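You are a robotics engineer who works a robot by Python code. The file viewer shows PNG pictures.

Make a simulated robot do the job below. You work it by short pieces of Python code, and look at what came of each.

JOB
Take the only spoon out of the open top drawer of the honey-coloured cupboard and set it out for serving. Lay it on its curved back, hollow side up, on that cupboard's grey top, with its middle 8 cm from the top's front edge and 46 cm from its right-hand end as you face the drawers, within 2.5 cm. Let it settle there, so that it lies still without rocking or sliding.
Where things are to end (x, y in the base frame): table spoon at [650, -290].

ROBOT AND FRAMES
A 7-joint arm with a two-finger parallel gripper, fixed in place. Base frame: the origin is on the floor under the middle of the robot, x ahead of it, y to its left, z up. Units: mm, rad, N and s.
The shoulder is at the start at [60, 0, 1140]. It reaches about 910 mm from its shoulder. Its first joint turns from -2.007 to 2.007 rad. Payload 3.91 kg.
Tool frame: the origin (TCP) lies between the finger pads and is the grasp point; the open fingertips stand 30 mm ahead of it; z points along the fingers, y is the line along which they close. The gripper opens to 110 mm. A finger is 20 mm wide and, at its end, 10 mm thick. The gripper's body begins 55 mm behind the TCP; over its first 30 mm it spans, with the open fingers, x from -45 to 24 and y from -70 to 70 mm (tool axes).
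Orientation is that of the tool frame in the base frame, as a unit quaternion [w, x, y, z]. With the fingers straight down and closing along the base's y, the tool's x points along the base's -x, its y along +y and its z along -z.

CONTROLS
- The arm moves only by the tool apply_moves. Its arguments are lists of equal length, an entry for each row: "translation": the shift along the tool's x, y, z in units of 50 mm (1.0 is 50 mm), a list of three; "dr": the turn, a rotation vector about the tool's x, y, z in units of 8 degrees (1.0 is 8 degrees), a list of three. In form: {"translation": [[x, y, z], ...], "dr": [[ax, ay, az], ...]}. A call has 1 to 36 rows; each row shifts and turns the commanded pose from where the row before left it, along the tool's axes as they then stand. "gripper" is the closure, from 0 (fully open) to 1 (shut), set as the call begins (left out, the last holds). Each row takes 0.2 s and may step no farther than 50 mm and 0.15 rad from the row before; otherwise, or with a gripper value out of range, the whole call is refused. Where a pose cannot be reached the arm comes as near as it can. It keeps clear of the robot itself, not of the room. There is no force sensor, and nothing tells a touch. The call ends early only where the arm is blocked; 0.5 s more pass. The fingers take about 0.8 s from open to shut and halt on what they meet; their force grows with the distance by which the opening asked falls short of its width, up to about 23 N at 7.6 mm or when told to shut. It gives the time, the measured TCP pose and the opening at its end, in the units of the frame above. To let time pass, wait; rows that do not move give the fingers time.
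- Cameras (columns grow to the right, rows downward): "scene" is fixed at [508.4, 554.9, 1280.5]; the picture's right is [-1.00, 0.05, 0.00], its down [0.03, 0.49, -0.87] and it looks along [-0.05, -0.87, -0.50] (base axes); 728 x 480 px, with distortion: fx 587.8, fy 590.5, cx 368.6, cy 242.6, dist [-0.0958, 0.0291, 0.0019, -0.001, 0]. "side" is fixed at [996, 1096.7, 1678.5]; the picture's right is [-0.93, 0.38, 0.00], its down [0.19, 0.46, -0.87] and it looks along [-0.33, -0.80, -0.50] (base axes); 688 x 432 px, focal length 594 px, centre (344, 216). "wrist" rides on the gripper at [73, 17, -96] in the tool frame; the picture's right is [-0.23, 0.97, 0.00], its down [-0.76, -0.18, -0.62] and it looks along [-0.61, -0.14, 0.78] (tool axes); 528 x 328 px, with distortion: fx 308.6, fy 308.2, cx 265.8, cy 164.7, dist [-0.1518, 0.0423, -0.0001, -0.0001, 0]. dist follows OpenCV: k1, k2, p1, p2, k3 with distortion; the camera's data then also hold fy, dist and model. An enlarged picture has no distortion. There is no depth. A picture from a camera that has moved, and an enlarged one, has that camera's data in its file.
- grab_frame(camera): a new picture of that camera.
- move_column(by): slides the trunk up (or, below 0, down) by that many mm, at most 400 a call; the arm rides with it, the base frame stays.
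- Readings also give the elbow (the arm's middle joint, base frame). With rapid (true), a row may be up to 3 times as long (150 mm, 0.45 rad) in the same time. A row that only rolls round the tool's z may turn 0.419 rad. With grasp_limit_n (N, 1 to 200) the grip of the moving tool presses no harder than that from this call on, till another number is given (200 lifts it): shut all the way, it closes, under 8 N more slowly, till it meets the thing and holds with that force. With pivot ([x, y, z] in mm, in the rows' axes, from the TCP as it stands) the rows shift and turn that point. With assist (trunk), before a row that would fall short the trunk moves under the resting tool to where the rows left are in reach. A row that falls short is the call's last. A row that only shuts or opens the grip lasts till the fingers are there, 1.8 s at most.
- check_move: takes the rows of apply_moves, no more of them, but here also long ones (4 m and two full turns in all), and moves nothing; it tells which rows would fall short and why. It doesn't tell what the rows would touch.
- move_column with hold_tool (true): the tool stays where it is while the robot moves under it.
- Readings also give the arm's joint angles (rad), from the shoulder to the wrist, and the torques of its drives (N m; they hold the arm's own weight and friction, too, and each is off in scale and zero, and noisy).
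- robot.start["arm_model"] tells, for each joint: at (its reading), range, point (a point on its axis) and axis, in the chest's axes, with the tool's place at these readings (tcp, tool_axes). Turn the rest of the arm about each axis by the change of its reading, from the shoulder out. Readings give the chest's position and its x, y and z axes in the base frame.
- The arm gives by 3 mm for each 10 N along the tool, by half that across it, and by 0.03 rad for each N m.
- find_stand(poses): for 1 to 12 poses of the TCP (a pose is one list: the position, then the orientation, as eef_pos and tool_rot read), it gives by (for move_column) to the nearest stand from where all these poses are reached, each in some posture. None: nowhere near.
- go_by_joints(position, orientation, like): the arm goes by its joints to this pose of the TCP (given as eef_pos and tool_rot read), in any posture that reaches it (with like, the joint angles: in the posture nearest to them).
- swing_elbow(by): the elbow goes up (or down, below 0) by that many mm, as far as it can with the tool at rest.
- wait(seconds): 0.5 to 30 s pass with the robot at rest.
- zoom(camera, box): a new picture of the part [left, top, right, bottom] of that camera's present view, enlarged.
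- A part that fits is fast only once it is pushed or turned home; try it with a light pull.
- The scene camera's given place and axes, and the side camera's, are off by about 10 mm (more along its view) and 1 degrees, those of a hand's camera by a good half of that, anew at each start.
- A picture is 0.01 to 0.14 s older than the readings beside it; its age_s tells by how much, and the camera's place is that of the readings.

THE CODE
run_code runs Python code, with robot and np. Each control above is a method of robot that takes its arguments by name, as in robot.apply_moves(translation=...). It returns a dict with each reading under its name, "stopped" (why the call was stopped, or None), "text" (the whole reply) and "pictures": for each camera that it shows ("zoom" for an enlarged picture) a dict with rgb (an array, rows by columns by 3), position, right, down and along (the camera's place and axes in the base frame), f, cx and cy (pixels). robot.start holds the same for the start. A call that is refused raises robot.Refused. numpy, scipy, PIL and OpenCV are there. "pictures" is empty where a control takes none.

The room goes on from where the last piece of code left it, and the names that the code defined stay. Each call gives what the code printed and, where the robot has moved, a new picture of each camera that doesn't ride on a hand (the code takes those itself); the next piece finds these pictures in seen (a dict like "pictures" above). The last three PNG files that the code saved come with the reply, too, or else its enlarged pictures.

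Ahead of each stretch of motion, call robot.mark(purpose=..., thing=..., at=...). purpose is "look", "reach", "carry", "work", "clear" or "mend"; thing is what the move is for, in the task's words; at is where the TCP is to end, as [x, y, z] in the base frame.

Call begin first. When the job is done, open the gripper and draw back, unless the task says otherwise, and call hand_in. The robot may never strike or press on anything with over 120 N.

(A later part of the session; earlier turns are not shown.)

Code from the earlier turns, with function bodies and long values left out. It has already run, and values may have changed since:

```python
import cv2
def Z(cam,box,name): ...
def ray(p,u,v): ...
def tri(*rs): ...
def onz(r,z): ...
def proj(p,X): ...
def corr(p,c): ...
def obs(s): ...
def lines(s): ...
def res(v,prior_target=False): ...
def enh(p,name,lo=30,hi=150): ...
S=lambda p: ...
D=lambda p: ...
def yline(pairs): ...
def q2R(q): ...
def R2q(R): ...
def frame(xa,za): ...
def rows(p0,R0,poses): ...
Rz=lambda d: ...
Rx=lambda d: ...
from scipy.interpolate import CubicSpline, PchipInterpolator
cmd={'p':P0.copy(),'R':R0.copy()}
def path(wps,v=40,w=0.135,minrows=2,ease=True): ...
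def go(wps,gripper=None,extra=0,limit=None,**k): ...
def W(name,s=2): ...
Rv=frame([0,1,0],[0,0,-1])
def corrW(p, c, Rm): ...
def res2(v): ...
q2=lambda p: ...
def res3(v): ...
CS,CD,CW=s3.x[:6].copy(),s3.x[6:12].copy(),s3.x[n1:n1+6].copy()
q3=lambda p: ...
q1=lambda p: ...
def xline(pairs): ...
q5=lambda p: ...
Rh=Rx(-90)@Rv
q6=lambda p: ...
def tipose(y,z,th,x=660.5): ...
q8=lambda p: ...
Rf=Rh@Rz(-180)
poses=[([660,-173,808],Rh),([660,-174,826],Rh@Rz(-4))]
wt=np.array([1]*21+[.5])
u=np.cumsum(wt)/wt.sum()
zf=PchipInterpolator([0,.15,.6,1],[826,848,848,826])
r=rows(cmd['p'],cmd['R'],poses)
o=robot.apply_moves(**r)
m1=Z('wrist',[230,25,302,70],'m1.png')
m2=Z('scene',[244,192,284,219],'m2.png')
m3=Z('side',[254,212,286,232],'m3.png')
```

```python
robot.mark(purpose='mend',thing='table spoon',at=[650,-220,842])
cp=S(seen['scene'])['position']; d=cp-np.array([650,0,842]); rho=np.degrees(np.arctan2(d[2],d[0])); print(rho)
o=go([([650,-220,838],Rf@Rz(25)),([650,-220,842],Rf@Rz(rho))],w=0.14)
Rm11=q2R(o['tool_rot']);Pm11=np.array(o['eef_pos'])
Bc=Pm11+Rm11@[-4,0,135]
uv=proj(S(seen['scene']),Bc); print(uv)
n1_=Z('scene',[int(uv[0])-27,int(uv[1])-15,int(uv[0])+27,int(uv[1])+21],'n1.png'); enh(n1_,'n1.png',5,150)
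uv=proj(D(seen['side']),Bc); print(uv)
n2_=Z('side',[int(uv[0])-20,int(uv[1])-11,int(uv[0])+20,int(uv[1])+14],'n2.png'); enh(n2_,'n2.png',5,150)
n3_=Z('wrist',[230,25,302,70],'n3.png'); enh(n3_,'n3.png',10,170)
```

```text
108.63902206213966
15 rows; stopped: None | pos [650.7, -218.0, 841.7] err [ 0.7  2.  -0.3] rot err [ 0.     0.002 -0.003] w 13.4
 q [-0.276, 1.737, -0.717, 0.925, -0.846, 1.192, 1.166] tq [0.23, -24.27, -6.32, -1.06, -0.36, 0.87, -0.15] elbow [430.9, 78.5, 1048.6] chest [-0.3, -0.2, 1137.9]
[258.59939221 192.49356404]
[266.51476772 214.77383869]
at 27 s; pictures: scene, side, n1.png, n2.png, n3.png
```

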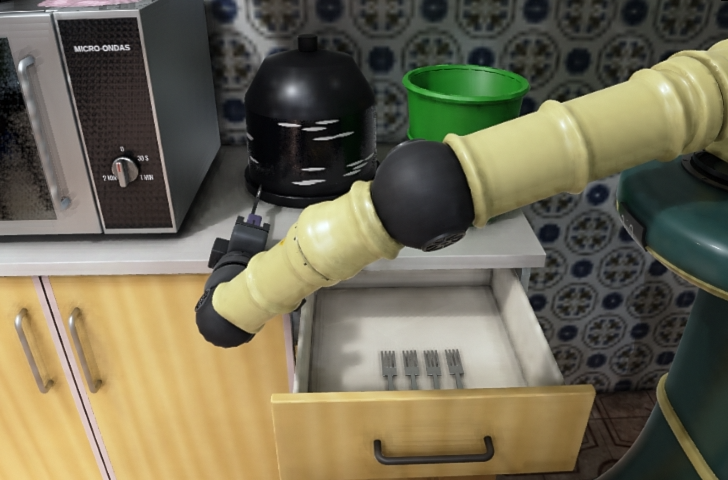

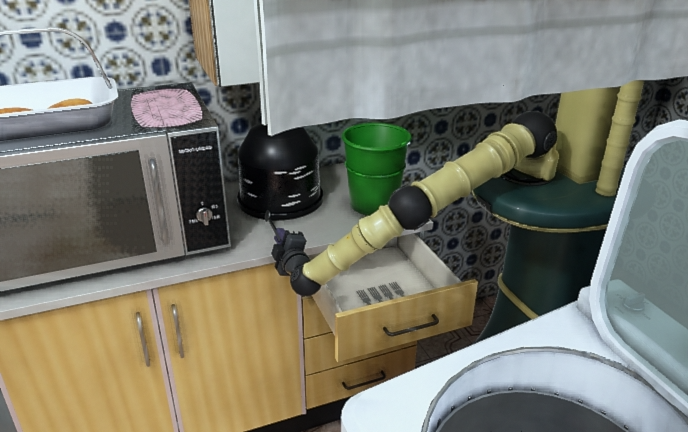

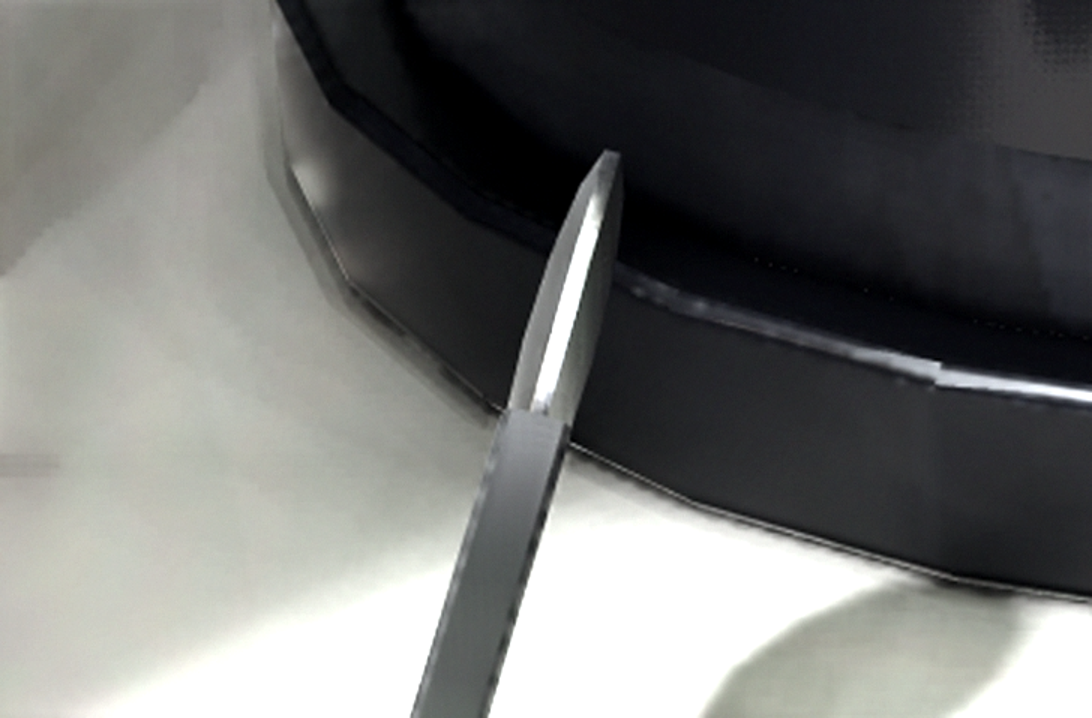

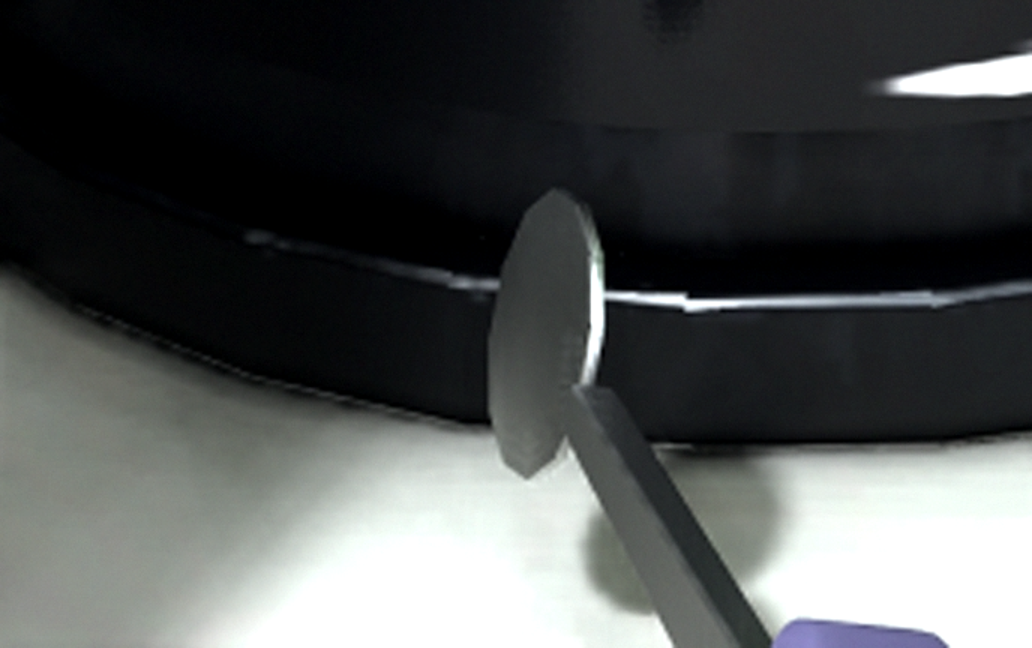

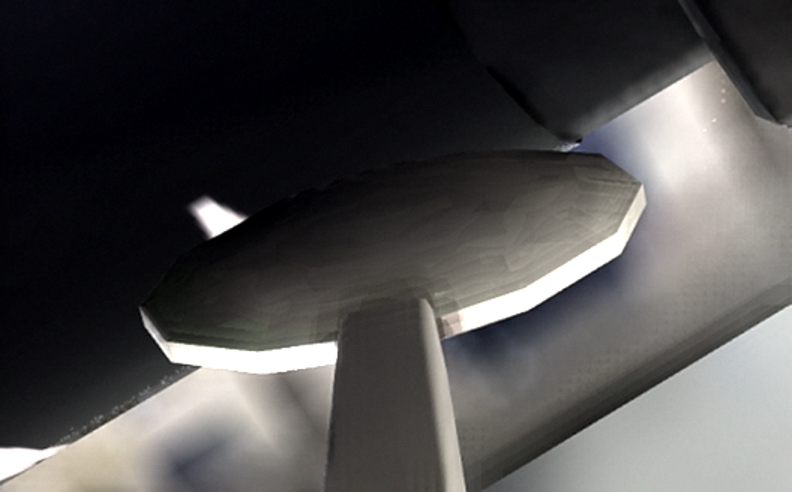

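```python
q11=lambda p:corrW(p,CW,Rm11)
X,e=tri(ray(S(n1_),566/1.5,312/1.5),ray(q11(n3_),392/1.5,253/1.5),ray(D(n2_),547/1.5,333/1.5)); bt=Rm11.T@(X-Pm11); print('bowl centre in tool',bt.round(1),e)
th=6.2
Rp=Rx(-(90-th))@Rv
print('bowl z',(np.array([650,-219,813.5])+Rp@[-4,0,135]).round(1),'finger low tip',(np.array([650,-219,813.5])+Rp@[10,0,30]).round(1))
robot.mark(purpose='carry',thing='table spoon',at=[650,-219,813])
r,poses=path([([650,-219,836],Rp@Rz(-20)),([650,-219,826],Rp),([650,-219,817],Rp)],w=0.14,v=9)
print(robot.check_move(**r)['text'],len(r['dr']))
o=go([([650,-219,836],Rp@Rz(-20)),([650,-219,826],Rp),([650,-219,817],Rp)],w=0.14,v=9)
Rm12=q2R(o['tool_rot']);Pm12=np.array(o['eef_pos'])
p1=Z('scene',[205,190,305,270],'p1.png'); enh(p1,'p1.png',5,190)
p2=Z('side',[238,210,308,262],'p2.png'); enh(p2,'p2.png',5,190)
w12=W('w12.png')
```

```text
bowl centre in tool [ -4.   -1.6 128.1] [1.9, 0.9, 1.3]
bowl z [ 650.  -353.6  802.9] finger low tip [ 650.  -247.7  800.3]
every row is in reach 11
11 rows; stopped: None | pos [650.7, -217.7, 818.4] err [0.7 1.3 1.4] rot err [-0.002  0.006  0.004] w 13.4
 q [-0.33, 1.796, -0.887, 0.925, -0.559, 1.051, 2.292] tq [0.07, -23.26, -7.23, 0.02, -0.42, 0.64, -0.13] elbow [422.1, 94.1, 1029.2] chest [-0.1, -0.2, 1137.9]
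at 30 s; pictures: scene, side, p1.png, p2.png, w12.png
```

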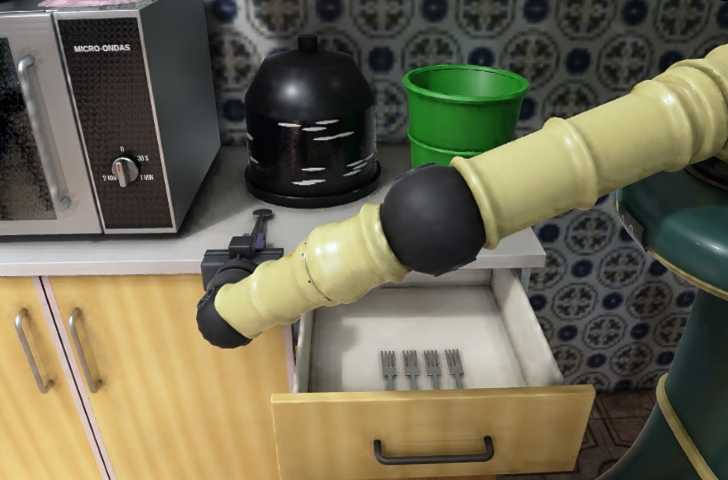

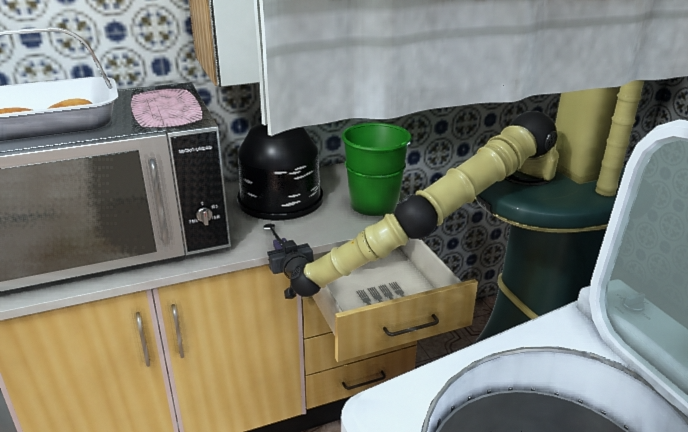

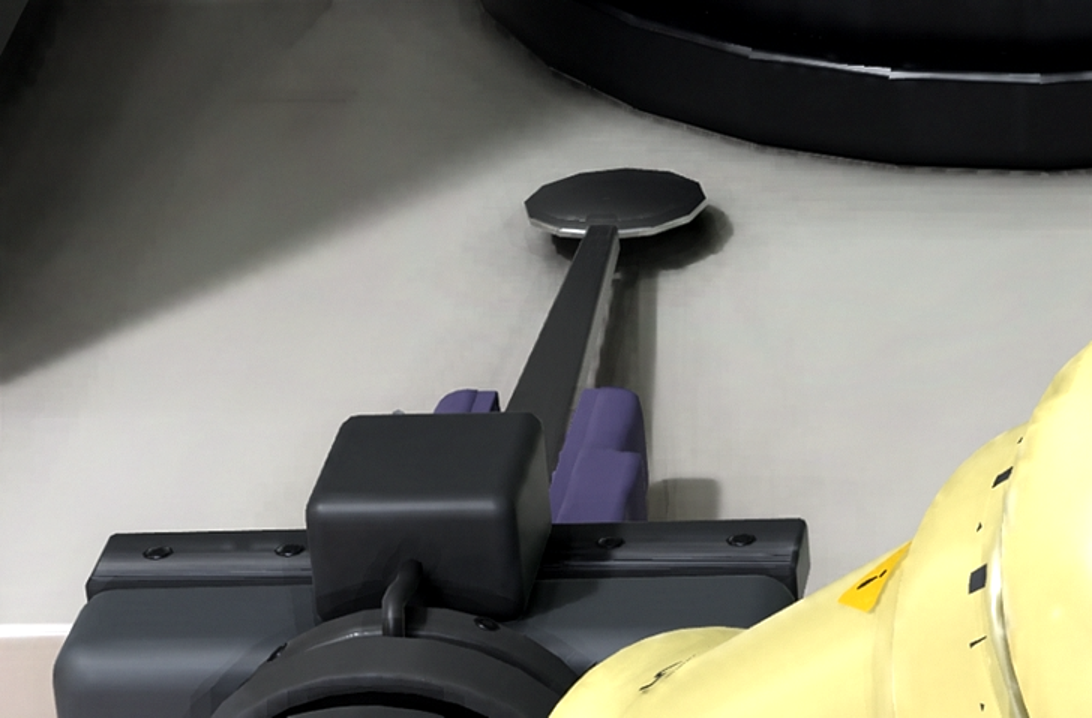

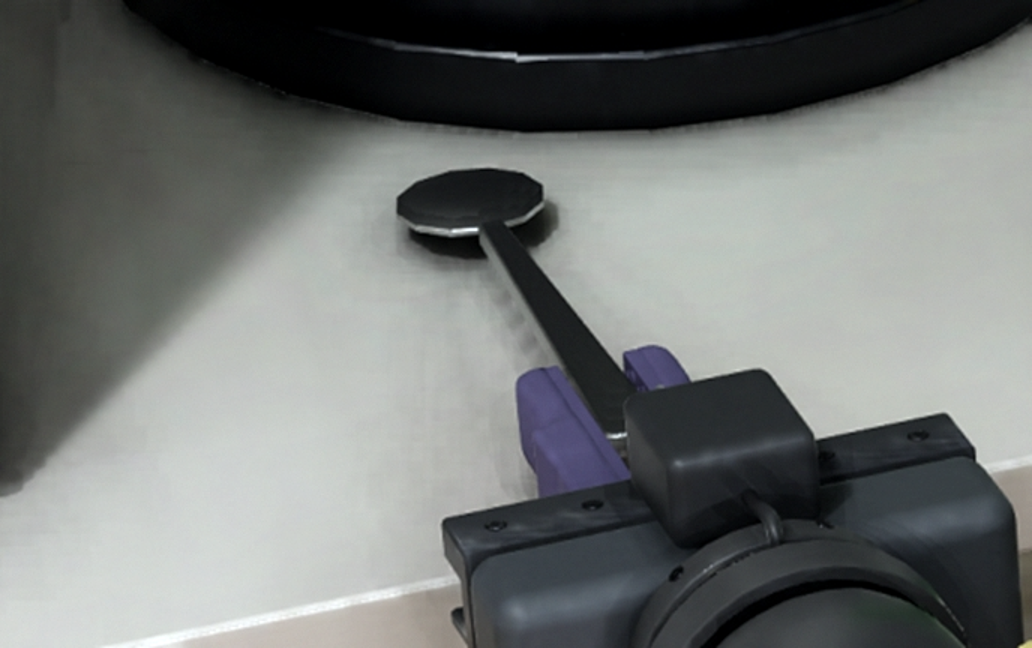

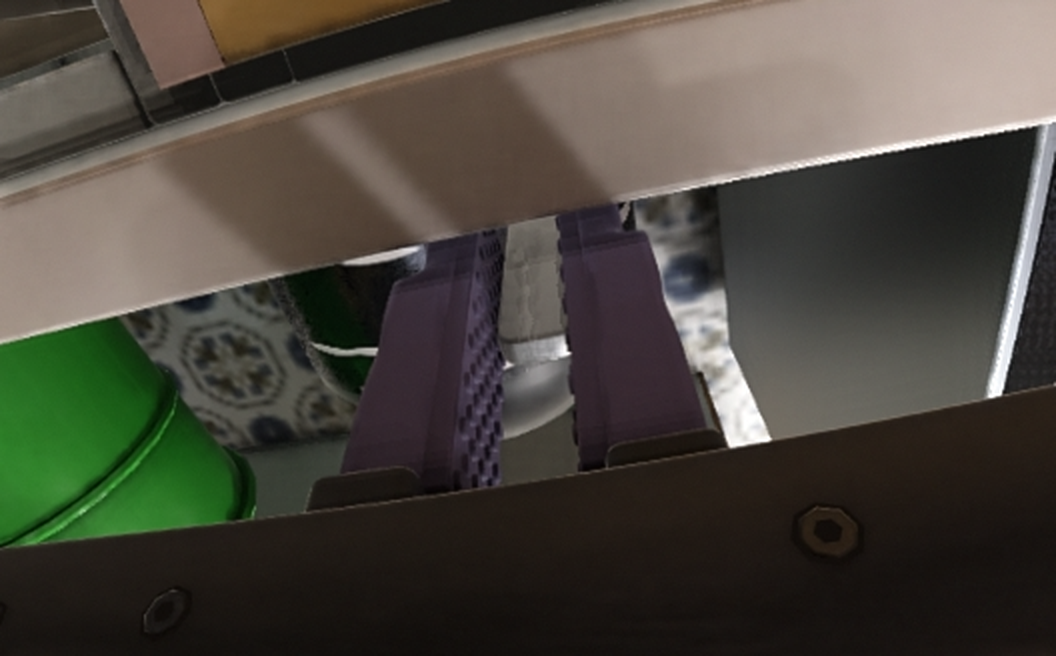

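```python
Rp=Rx(-(90-6.7))@Rv
robot.mark(purpose='carry',thing='table spoon',at=[650,-221,813])
o=go([([649.5,-222,811.8],Rp)],minrows=3,extra=1)
Rm13=q2R(o['tool_rot']);Pm13=np.array(o['eef_pos'])
print('bowl',(Pm13+Rm13@[-4,0,135]).round(1),'low tip',(Pm13+Rm13@[10,0,30]).round(1))
p3=Z('scene',[205,190,305,270],'p3.png'); enh(p3,'p3.png',5,190)
```

```text
4 rows; stopped: None | pos [650.5, -220.3, 813.2] err [1.  1.7 1.4] rot err [-0.01  -0.001  0.005] w 13.4
 q [-0.321, 1.808, -0.89, 0.911, -0.555, 1.051, 2.3] tq [0.27, -22.05, -5.58, 0.22, 0.16, 0.23, -0.06] elbow [424.0, 91.0, 1019.5] chest [-0.4, -0.0, 1138.0]
bowl [ 651.2 -355.   802.8] low tip [ 650.7 -249.1  800.1]
at 31 s; pictures: scene, side, p3.png
```

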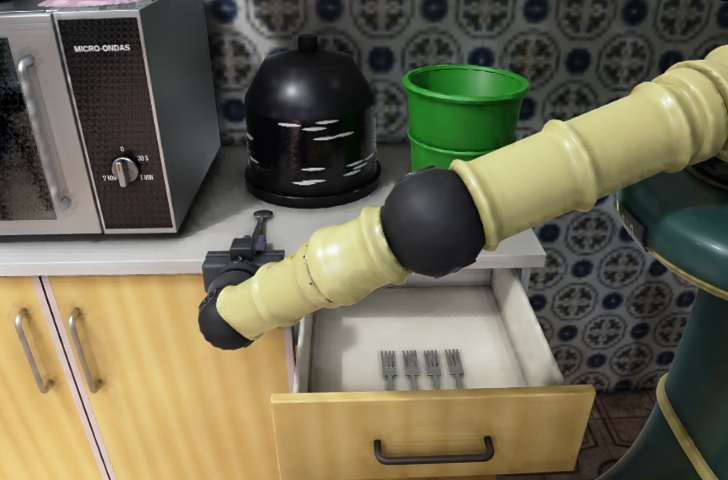

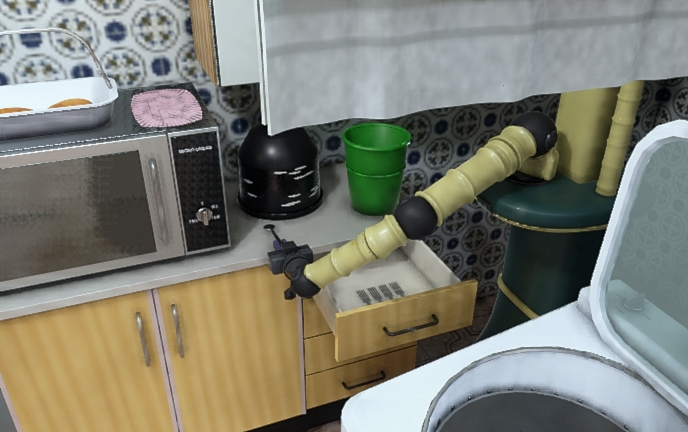

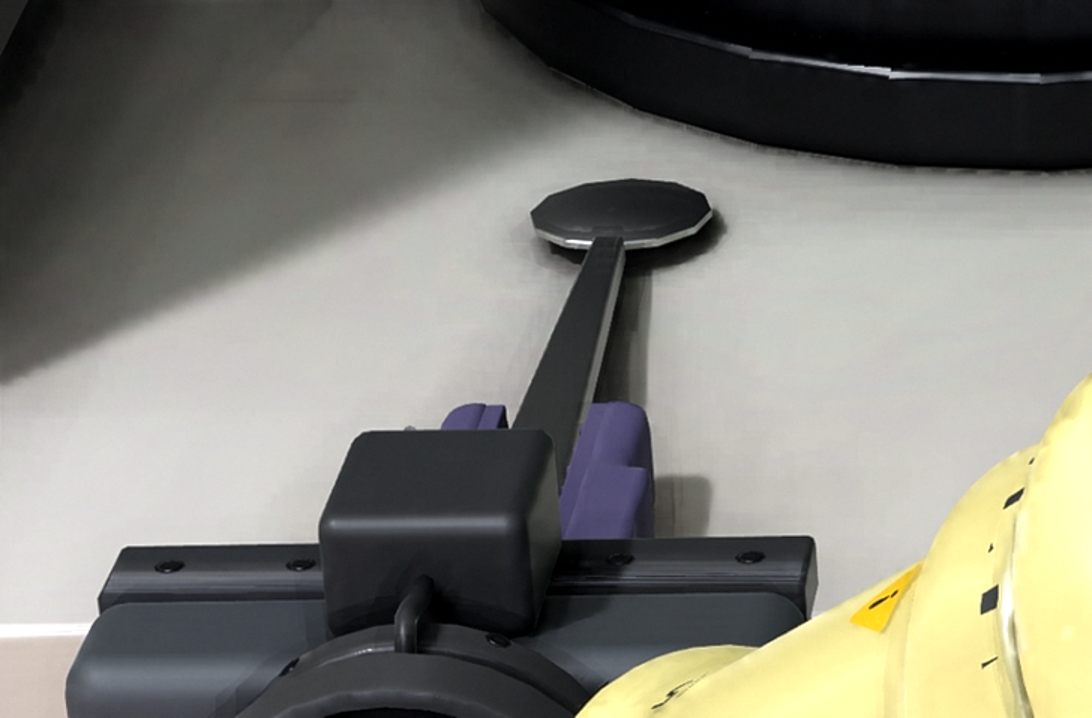

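```python
robot.mark(purpose='clear',thing='table spoon',at=[665,-130,880])
o=robot.apply_moves(translation=[[0,0,0]]*2,dr=[[0,0,0]]*2,gripper=1-30/110)
print(o['gripper_width'],o['eef_pos'],o['joint torques'])
p4=Z('scene',[205,190,305,270],'p4.png'); enh(p4,'p4.png',5,190)
p5=Z('side',[238,210,308,262],'p5.png'); enh(p5,'p5.png',5,190)
w14=W('w14.png')
```

```text
30.1 [649.6, -221.8, 812.5] [0.52, -22.07, -6.76, 0.04, -0.12, 0.28, -0.1]
at 32 s; pictures: scene, side, p4.png, p5.png, w14.png
```

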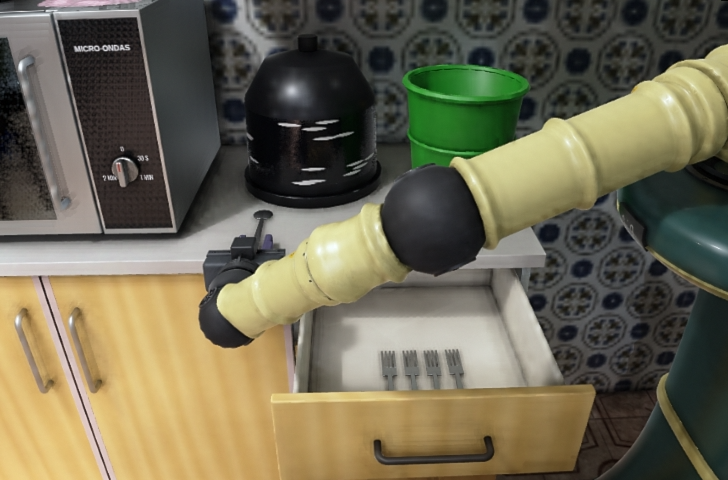

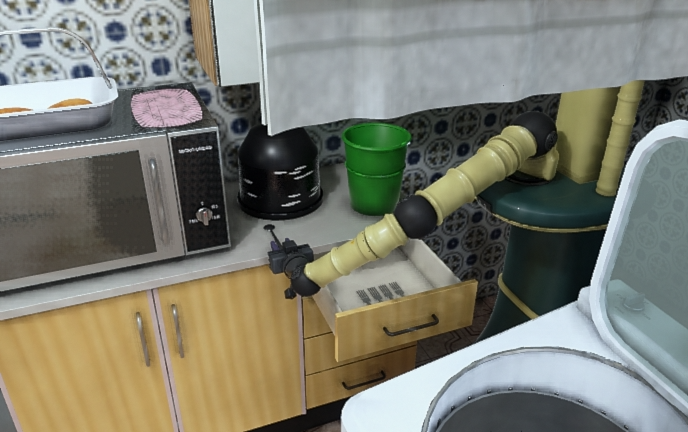

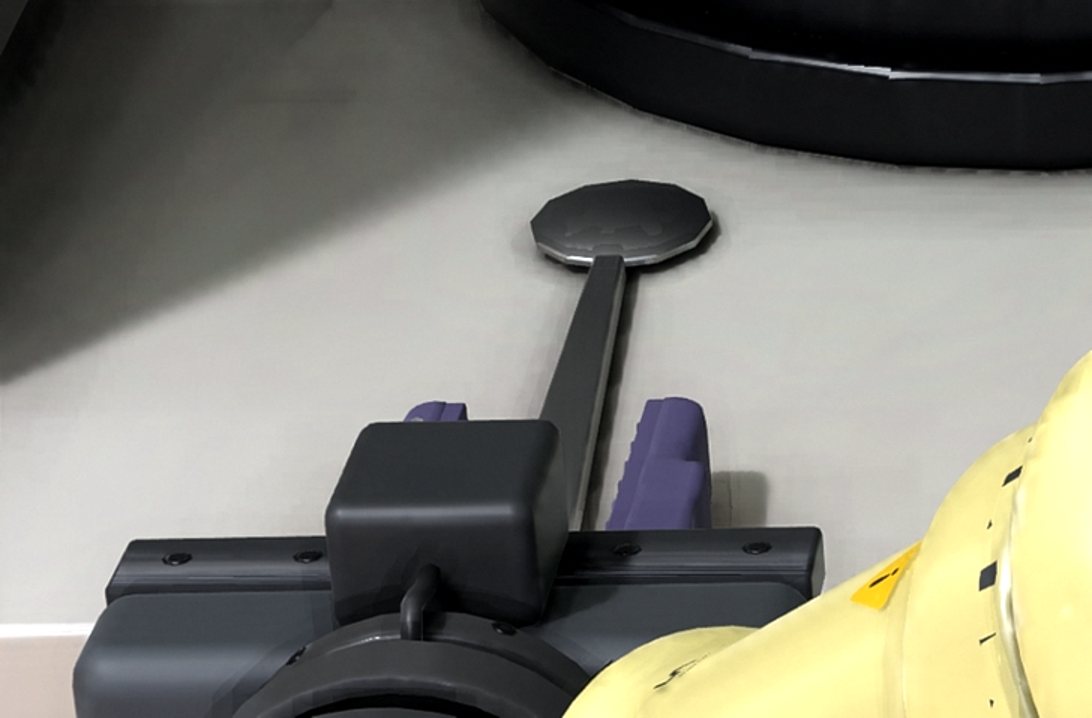

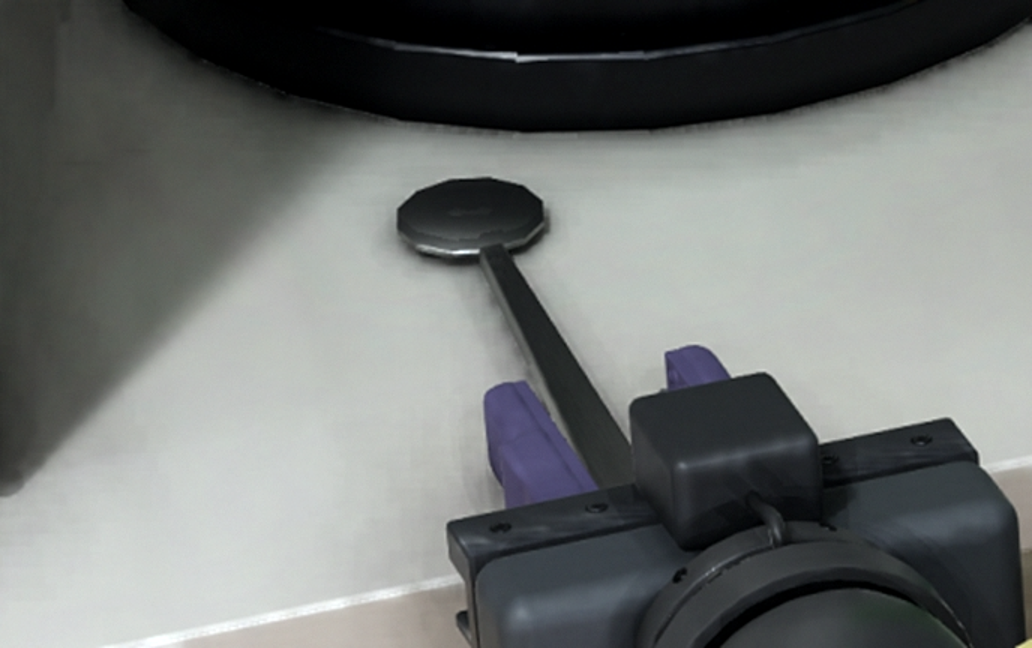

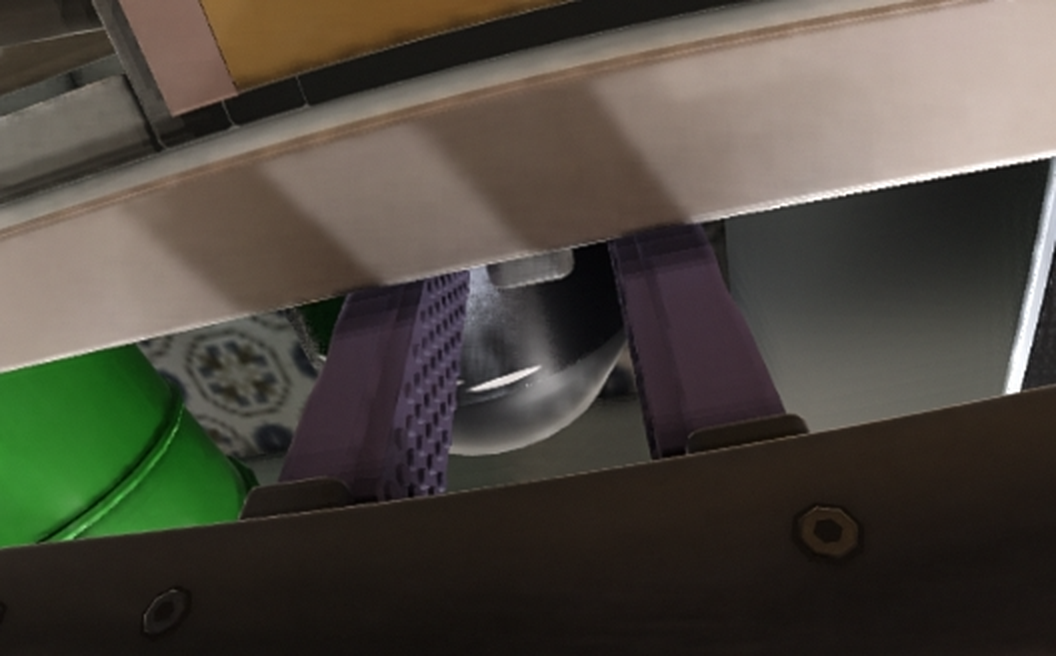

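```python
robot.mark(purpose='clear',thing='table spoon',at=[660,-110,845])
o=go([([650,-212,826],Rp),([660,-110,845],Rp)],v=28,gripper=0.0)
r1=Z('scene',[205,190,305,280],'r1.png')
r2=Z('side',[235,210,315,265],'r2.png')
```

```text
6 rows; stopped: None | pos [661.3, -108.5, 844.5] err [ 1.3  1.5 -0.5] rot err [-0.001  0.004  0.   ] w 109.5
 q [-0.468, 1.733, -0.819, 0.88, -0.524, 1.236, 2.241] tq [0.49, -23.11, -6.94, -0.93, -0.52, 0.55, -0.12] elbow [411.2, 144.6, 1051.6] chest [-0.0, -0.1, 1139.6]
at 33 s; pictures: scene, side, r1.png, r2.png
```

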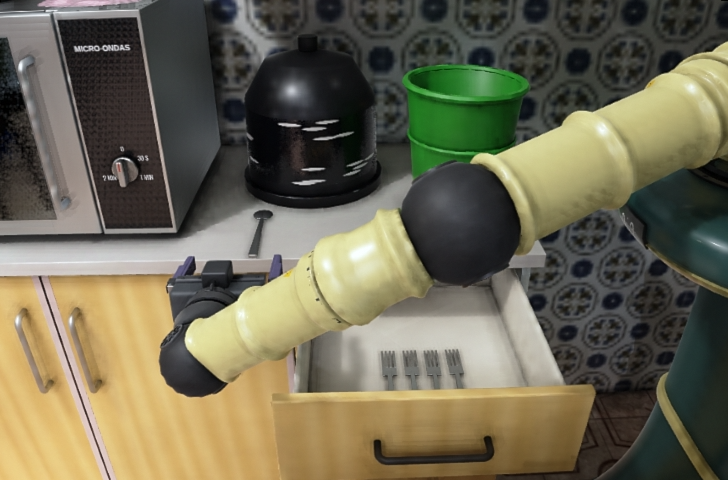

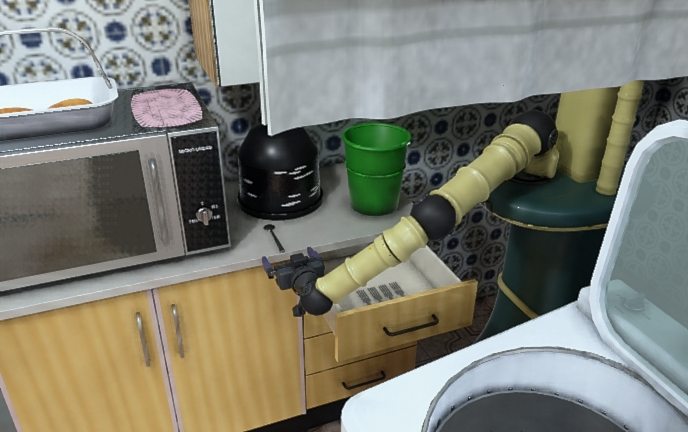

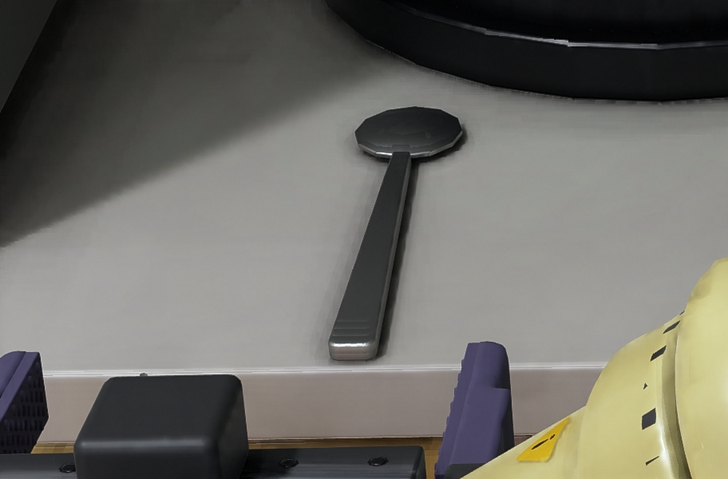

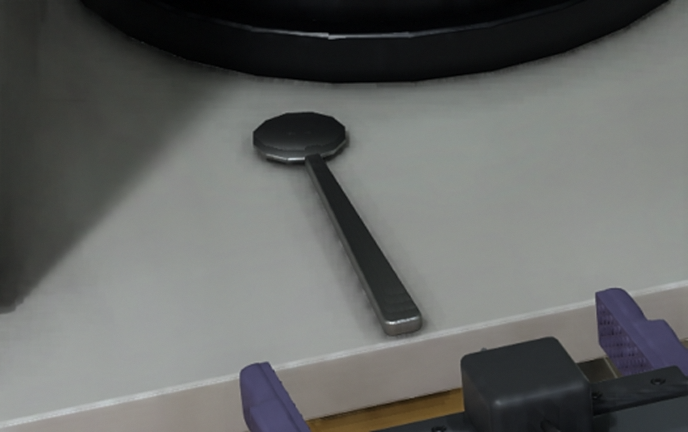

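```python
a=onz(ray(S(r1),352,345),802.5);b=onz(ray(S(r1),415,107),801); print('scene',a,b,(a+b)/2)
a=onz(ray(D(r2),403,322),802.5);b=onz(ray(D(r2),293,112),801); print('side',a,b,(a+b)/2)
print('edge',onz(ray(S(r1),352,368),797.5))
robot.wait(seconds=2)
r3=Z('scene',[205,190,305,280],'r3.png')
f=lambda p:cv2.GaussianBlur(p['rgb'].astype(np.float32).mean(2)[80:380,300:490],(5,5),0)
print('shift px',cv2.phaseCorrelate(f(r1),f(r3)))
```

```text
scene [ 650.2 -215.9  802.5] [ 649.7 -369.4  801. ] [ 649.95 -292.65  801.75]
side [ 649.9 -214.7  802.5] [ 646.3 -369.2  801. ] [ 648.1  -291.95  801.75]
edge [ 650.1 -211.3  797.5]
shift px ((-0.11679901743909227, -0.16380244927552212), 0.9405936182869805)
at 35 s; pictures: scene, side, r3.png
```

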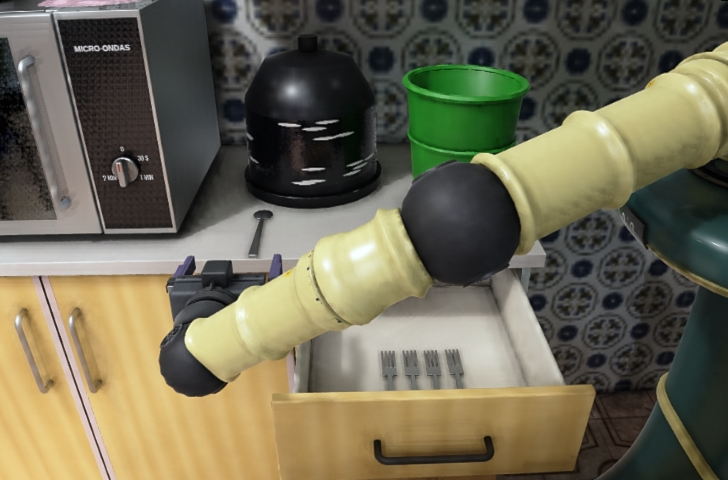

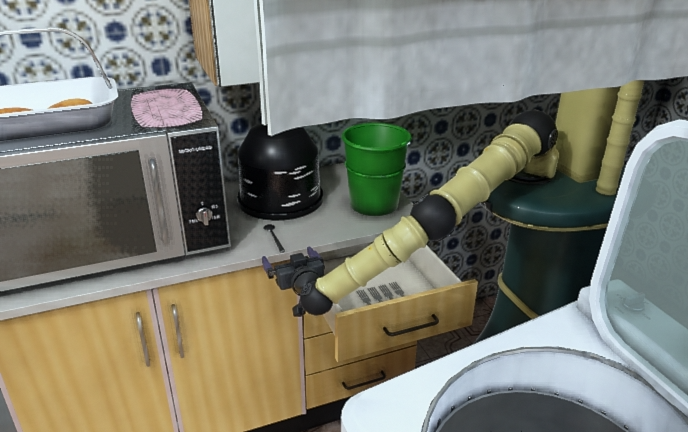

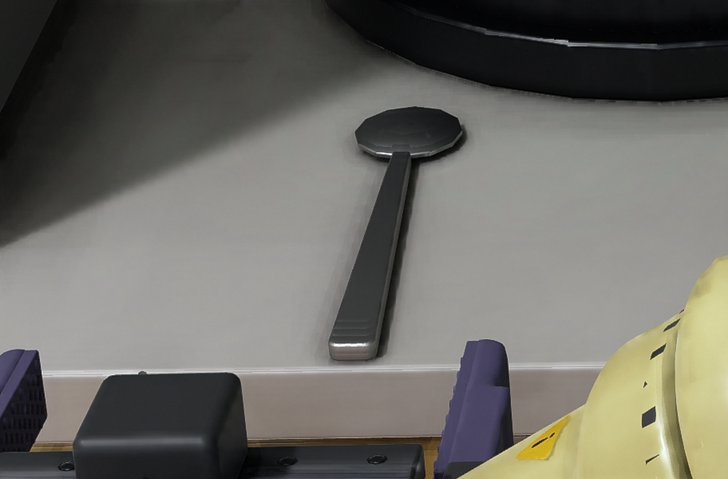

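Request:
hand_in()

```text
Handed in.
```

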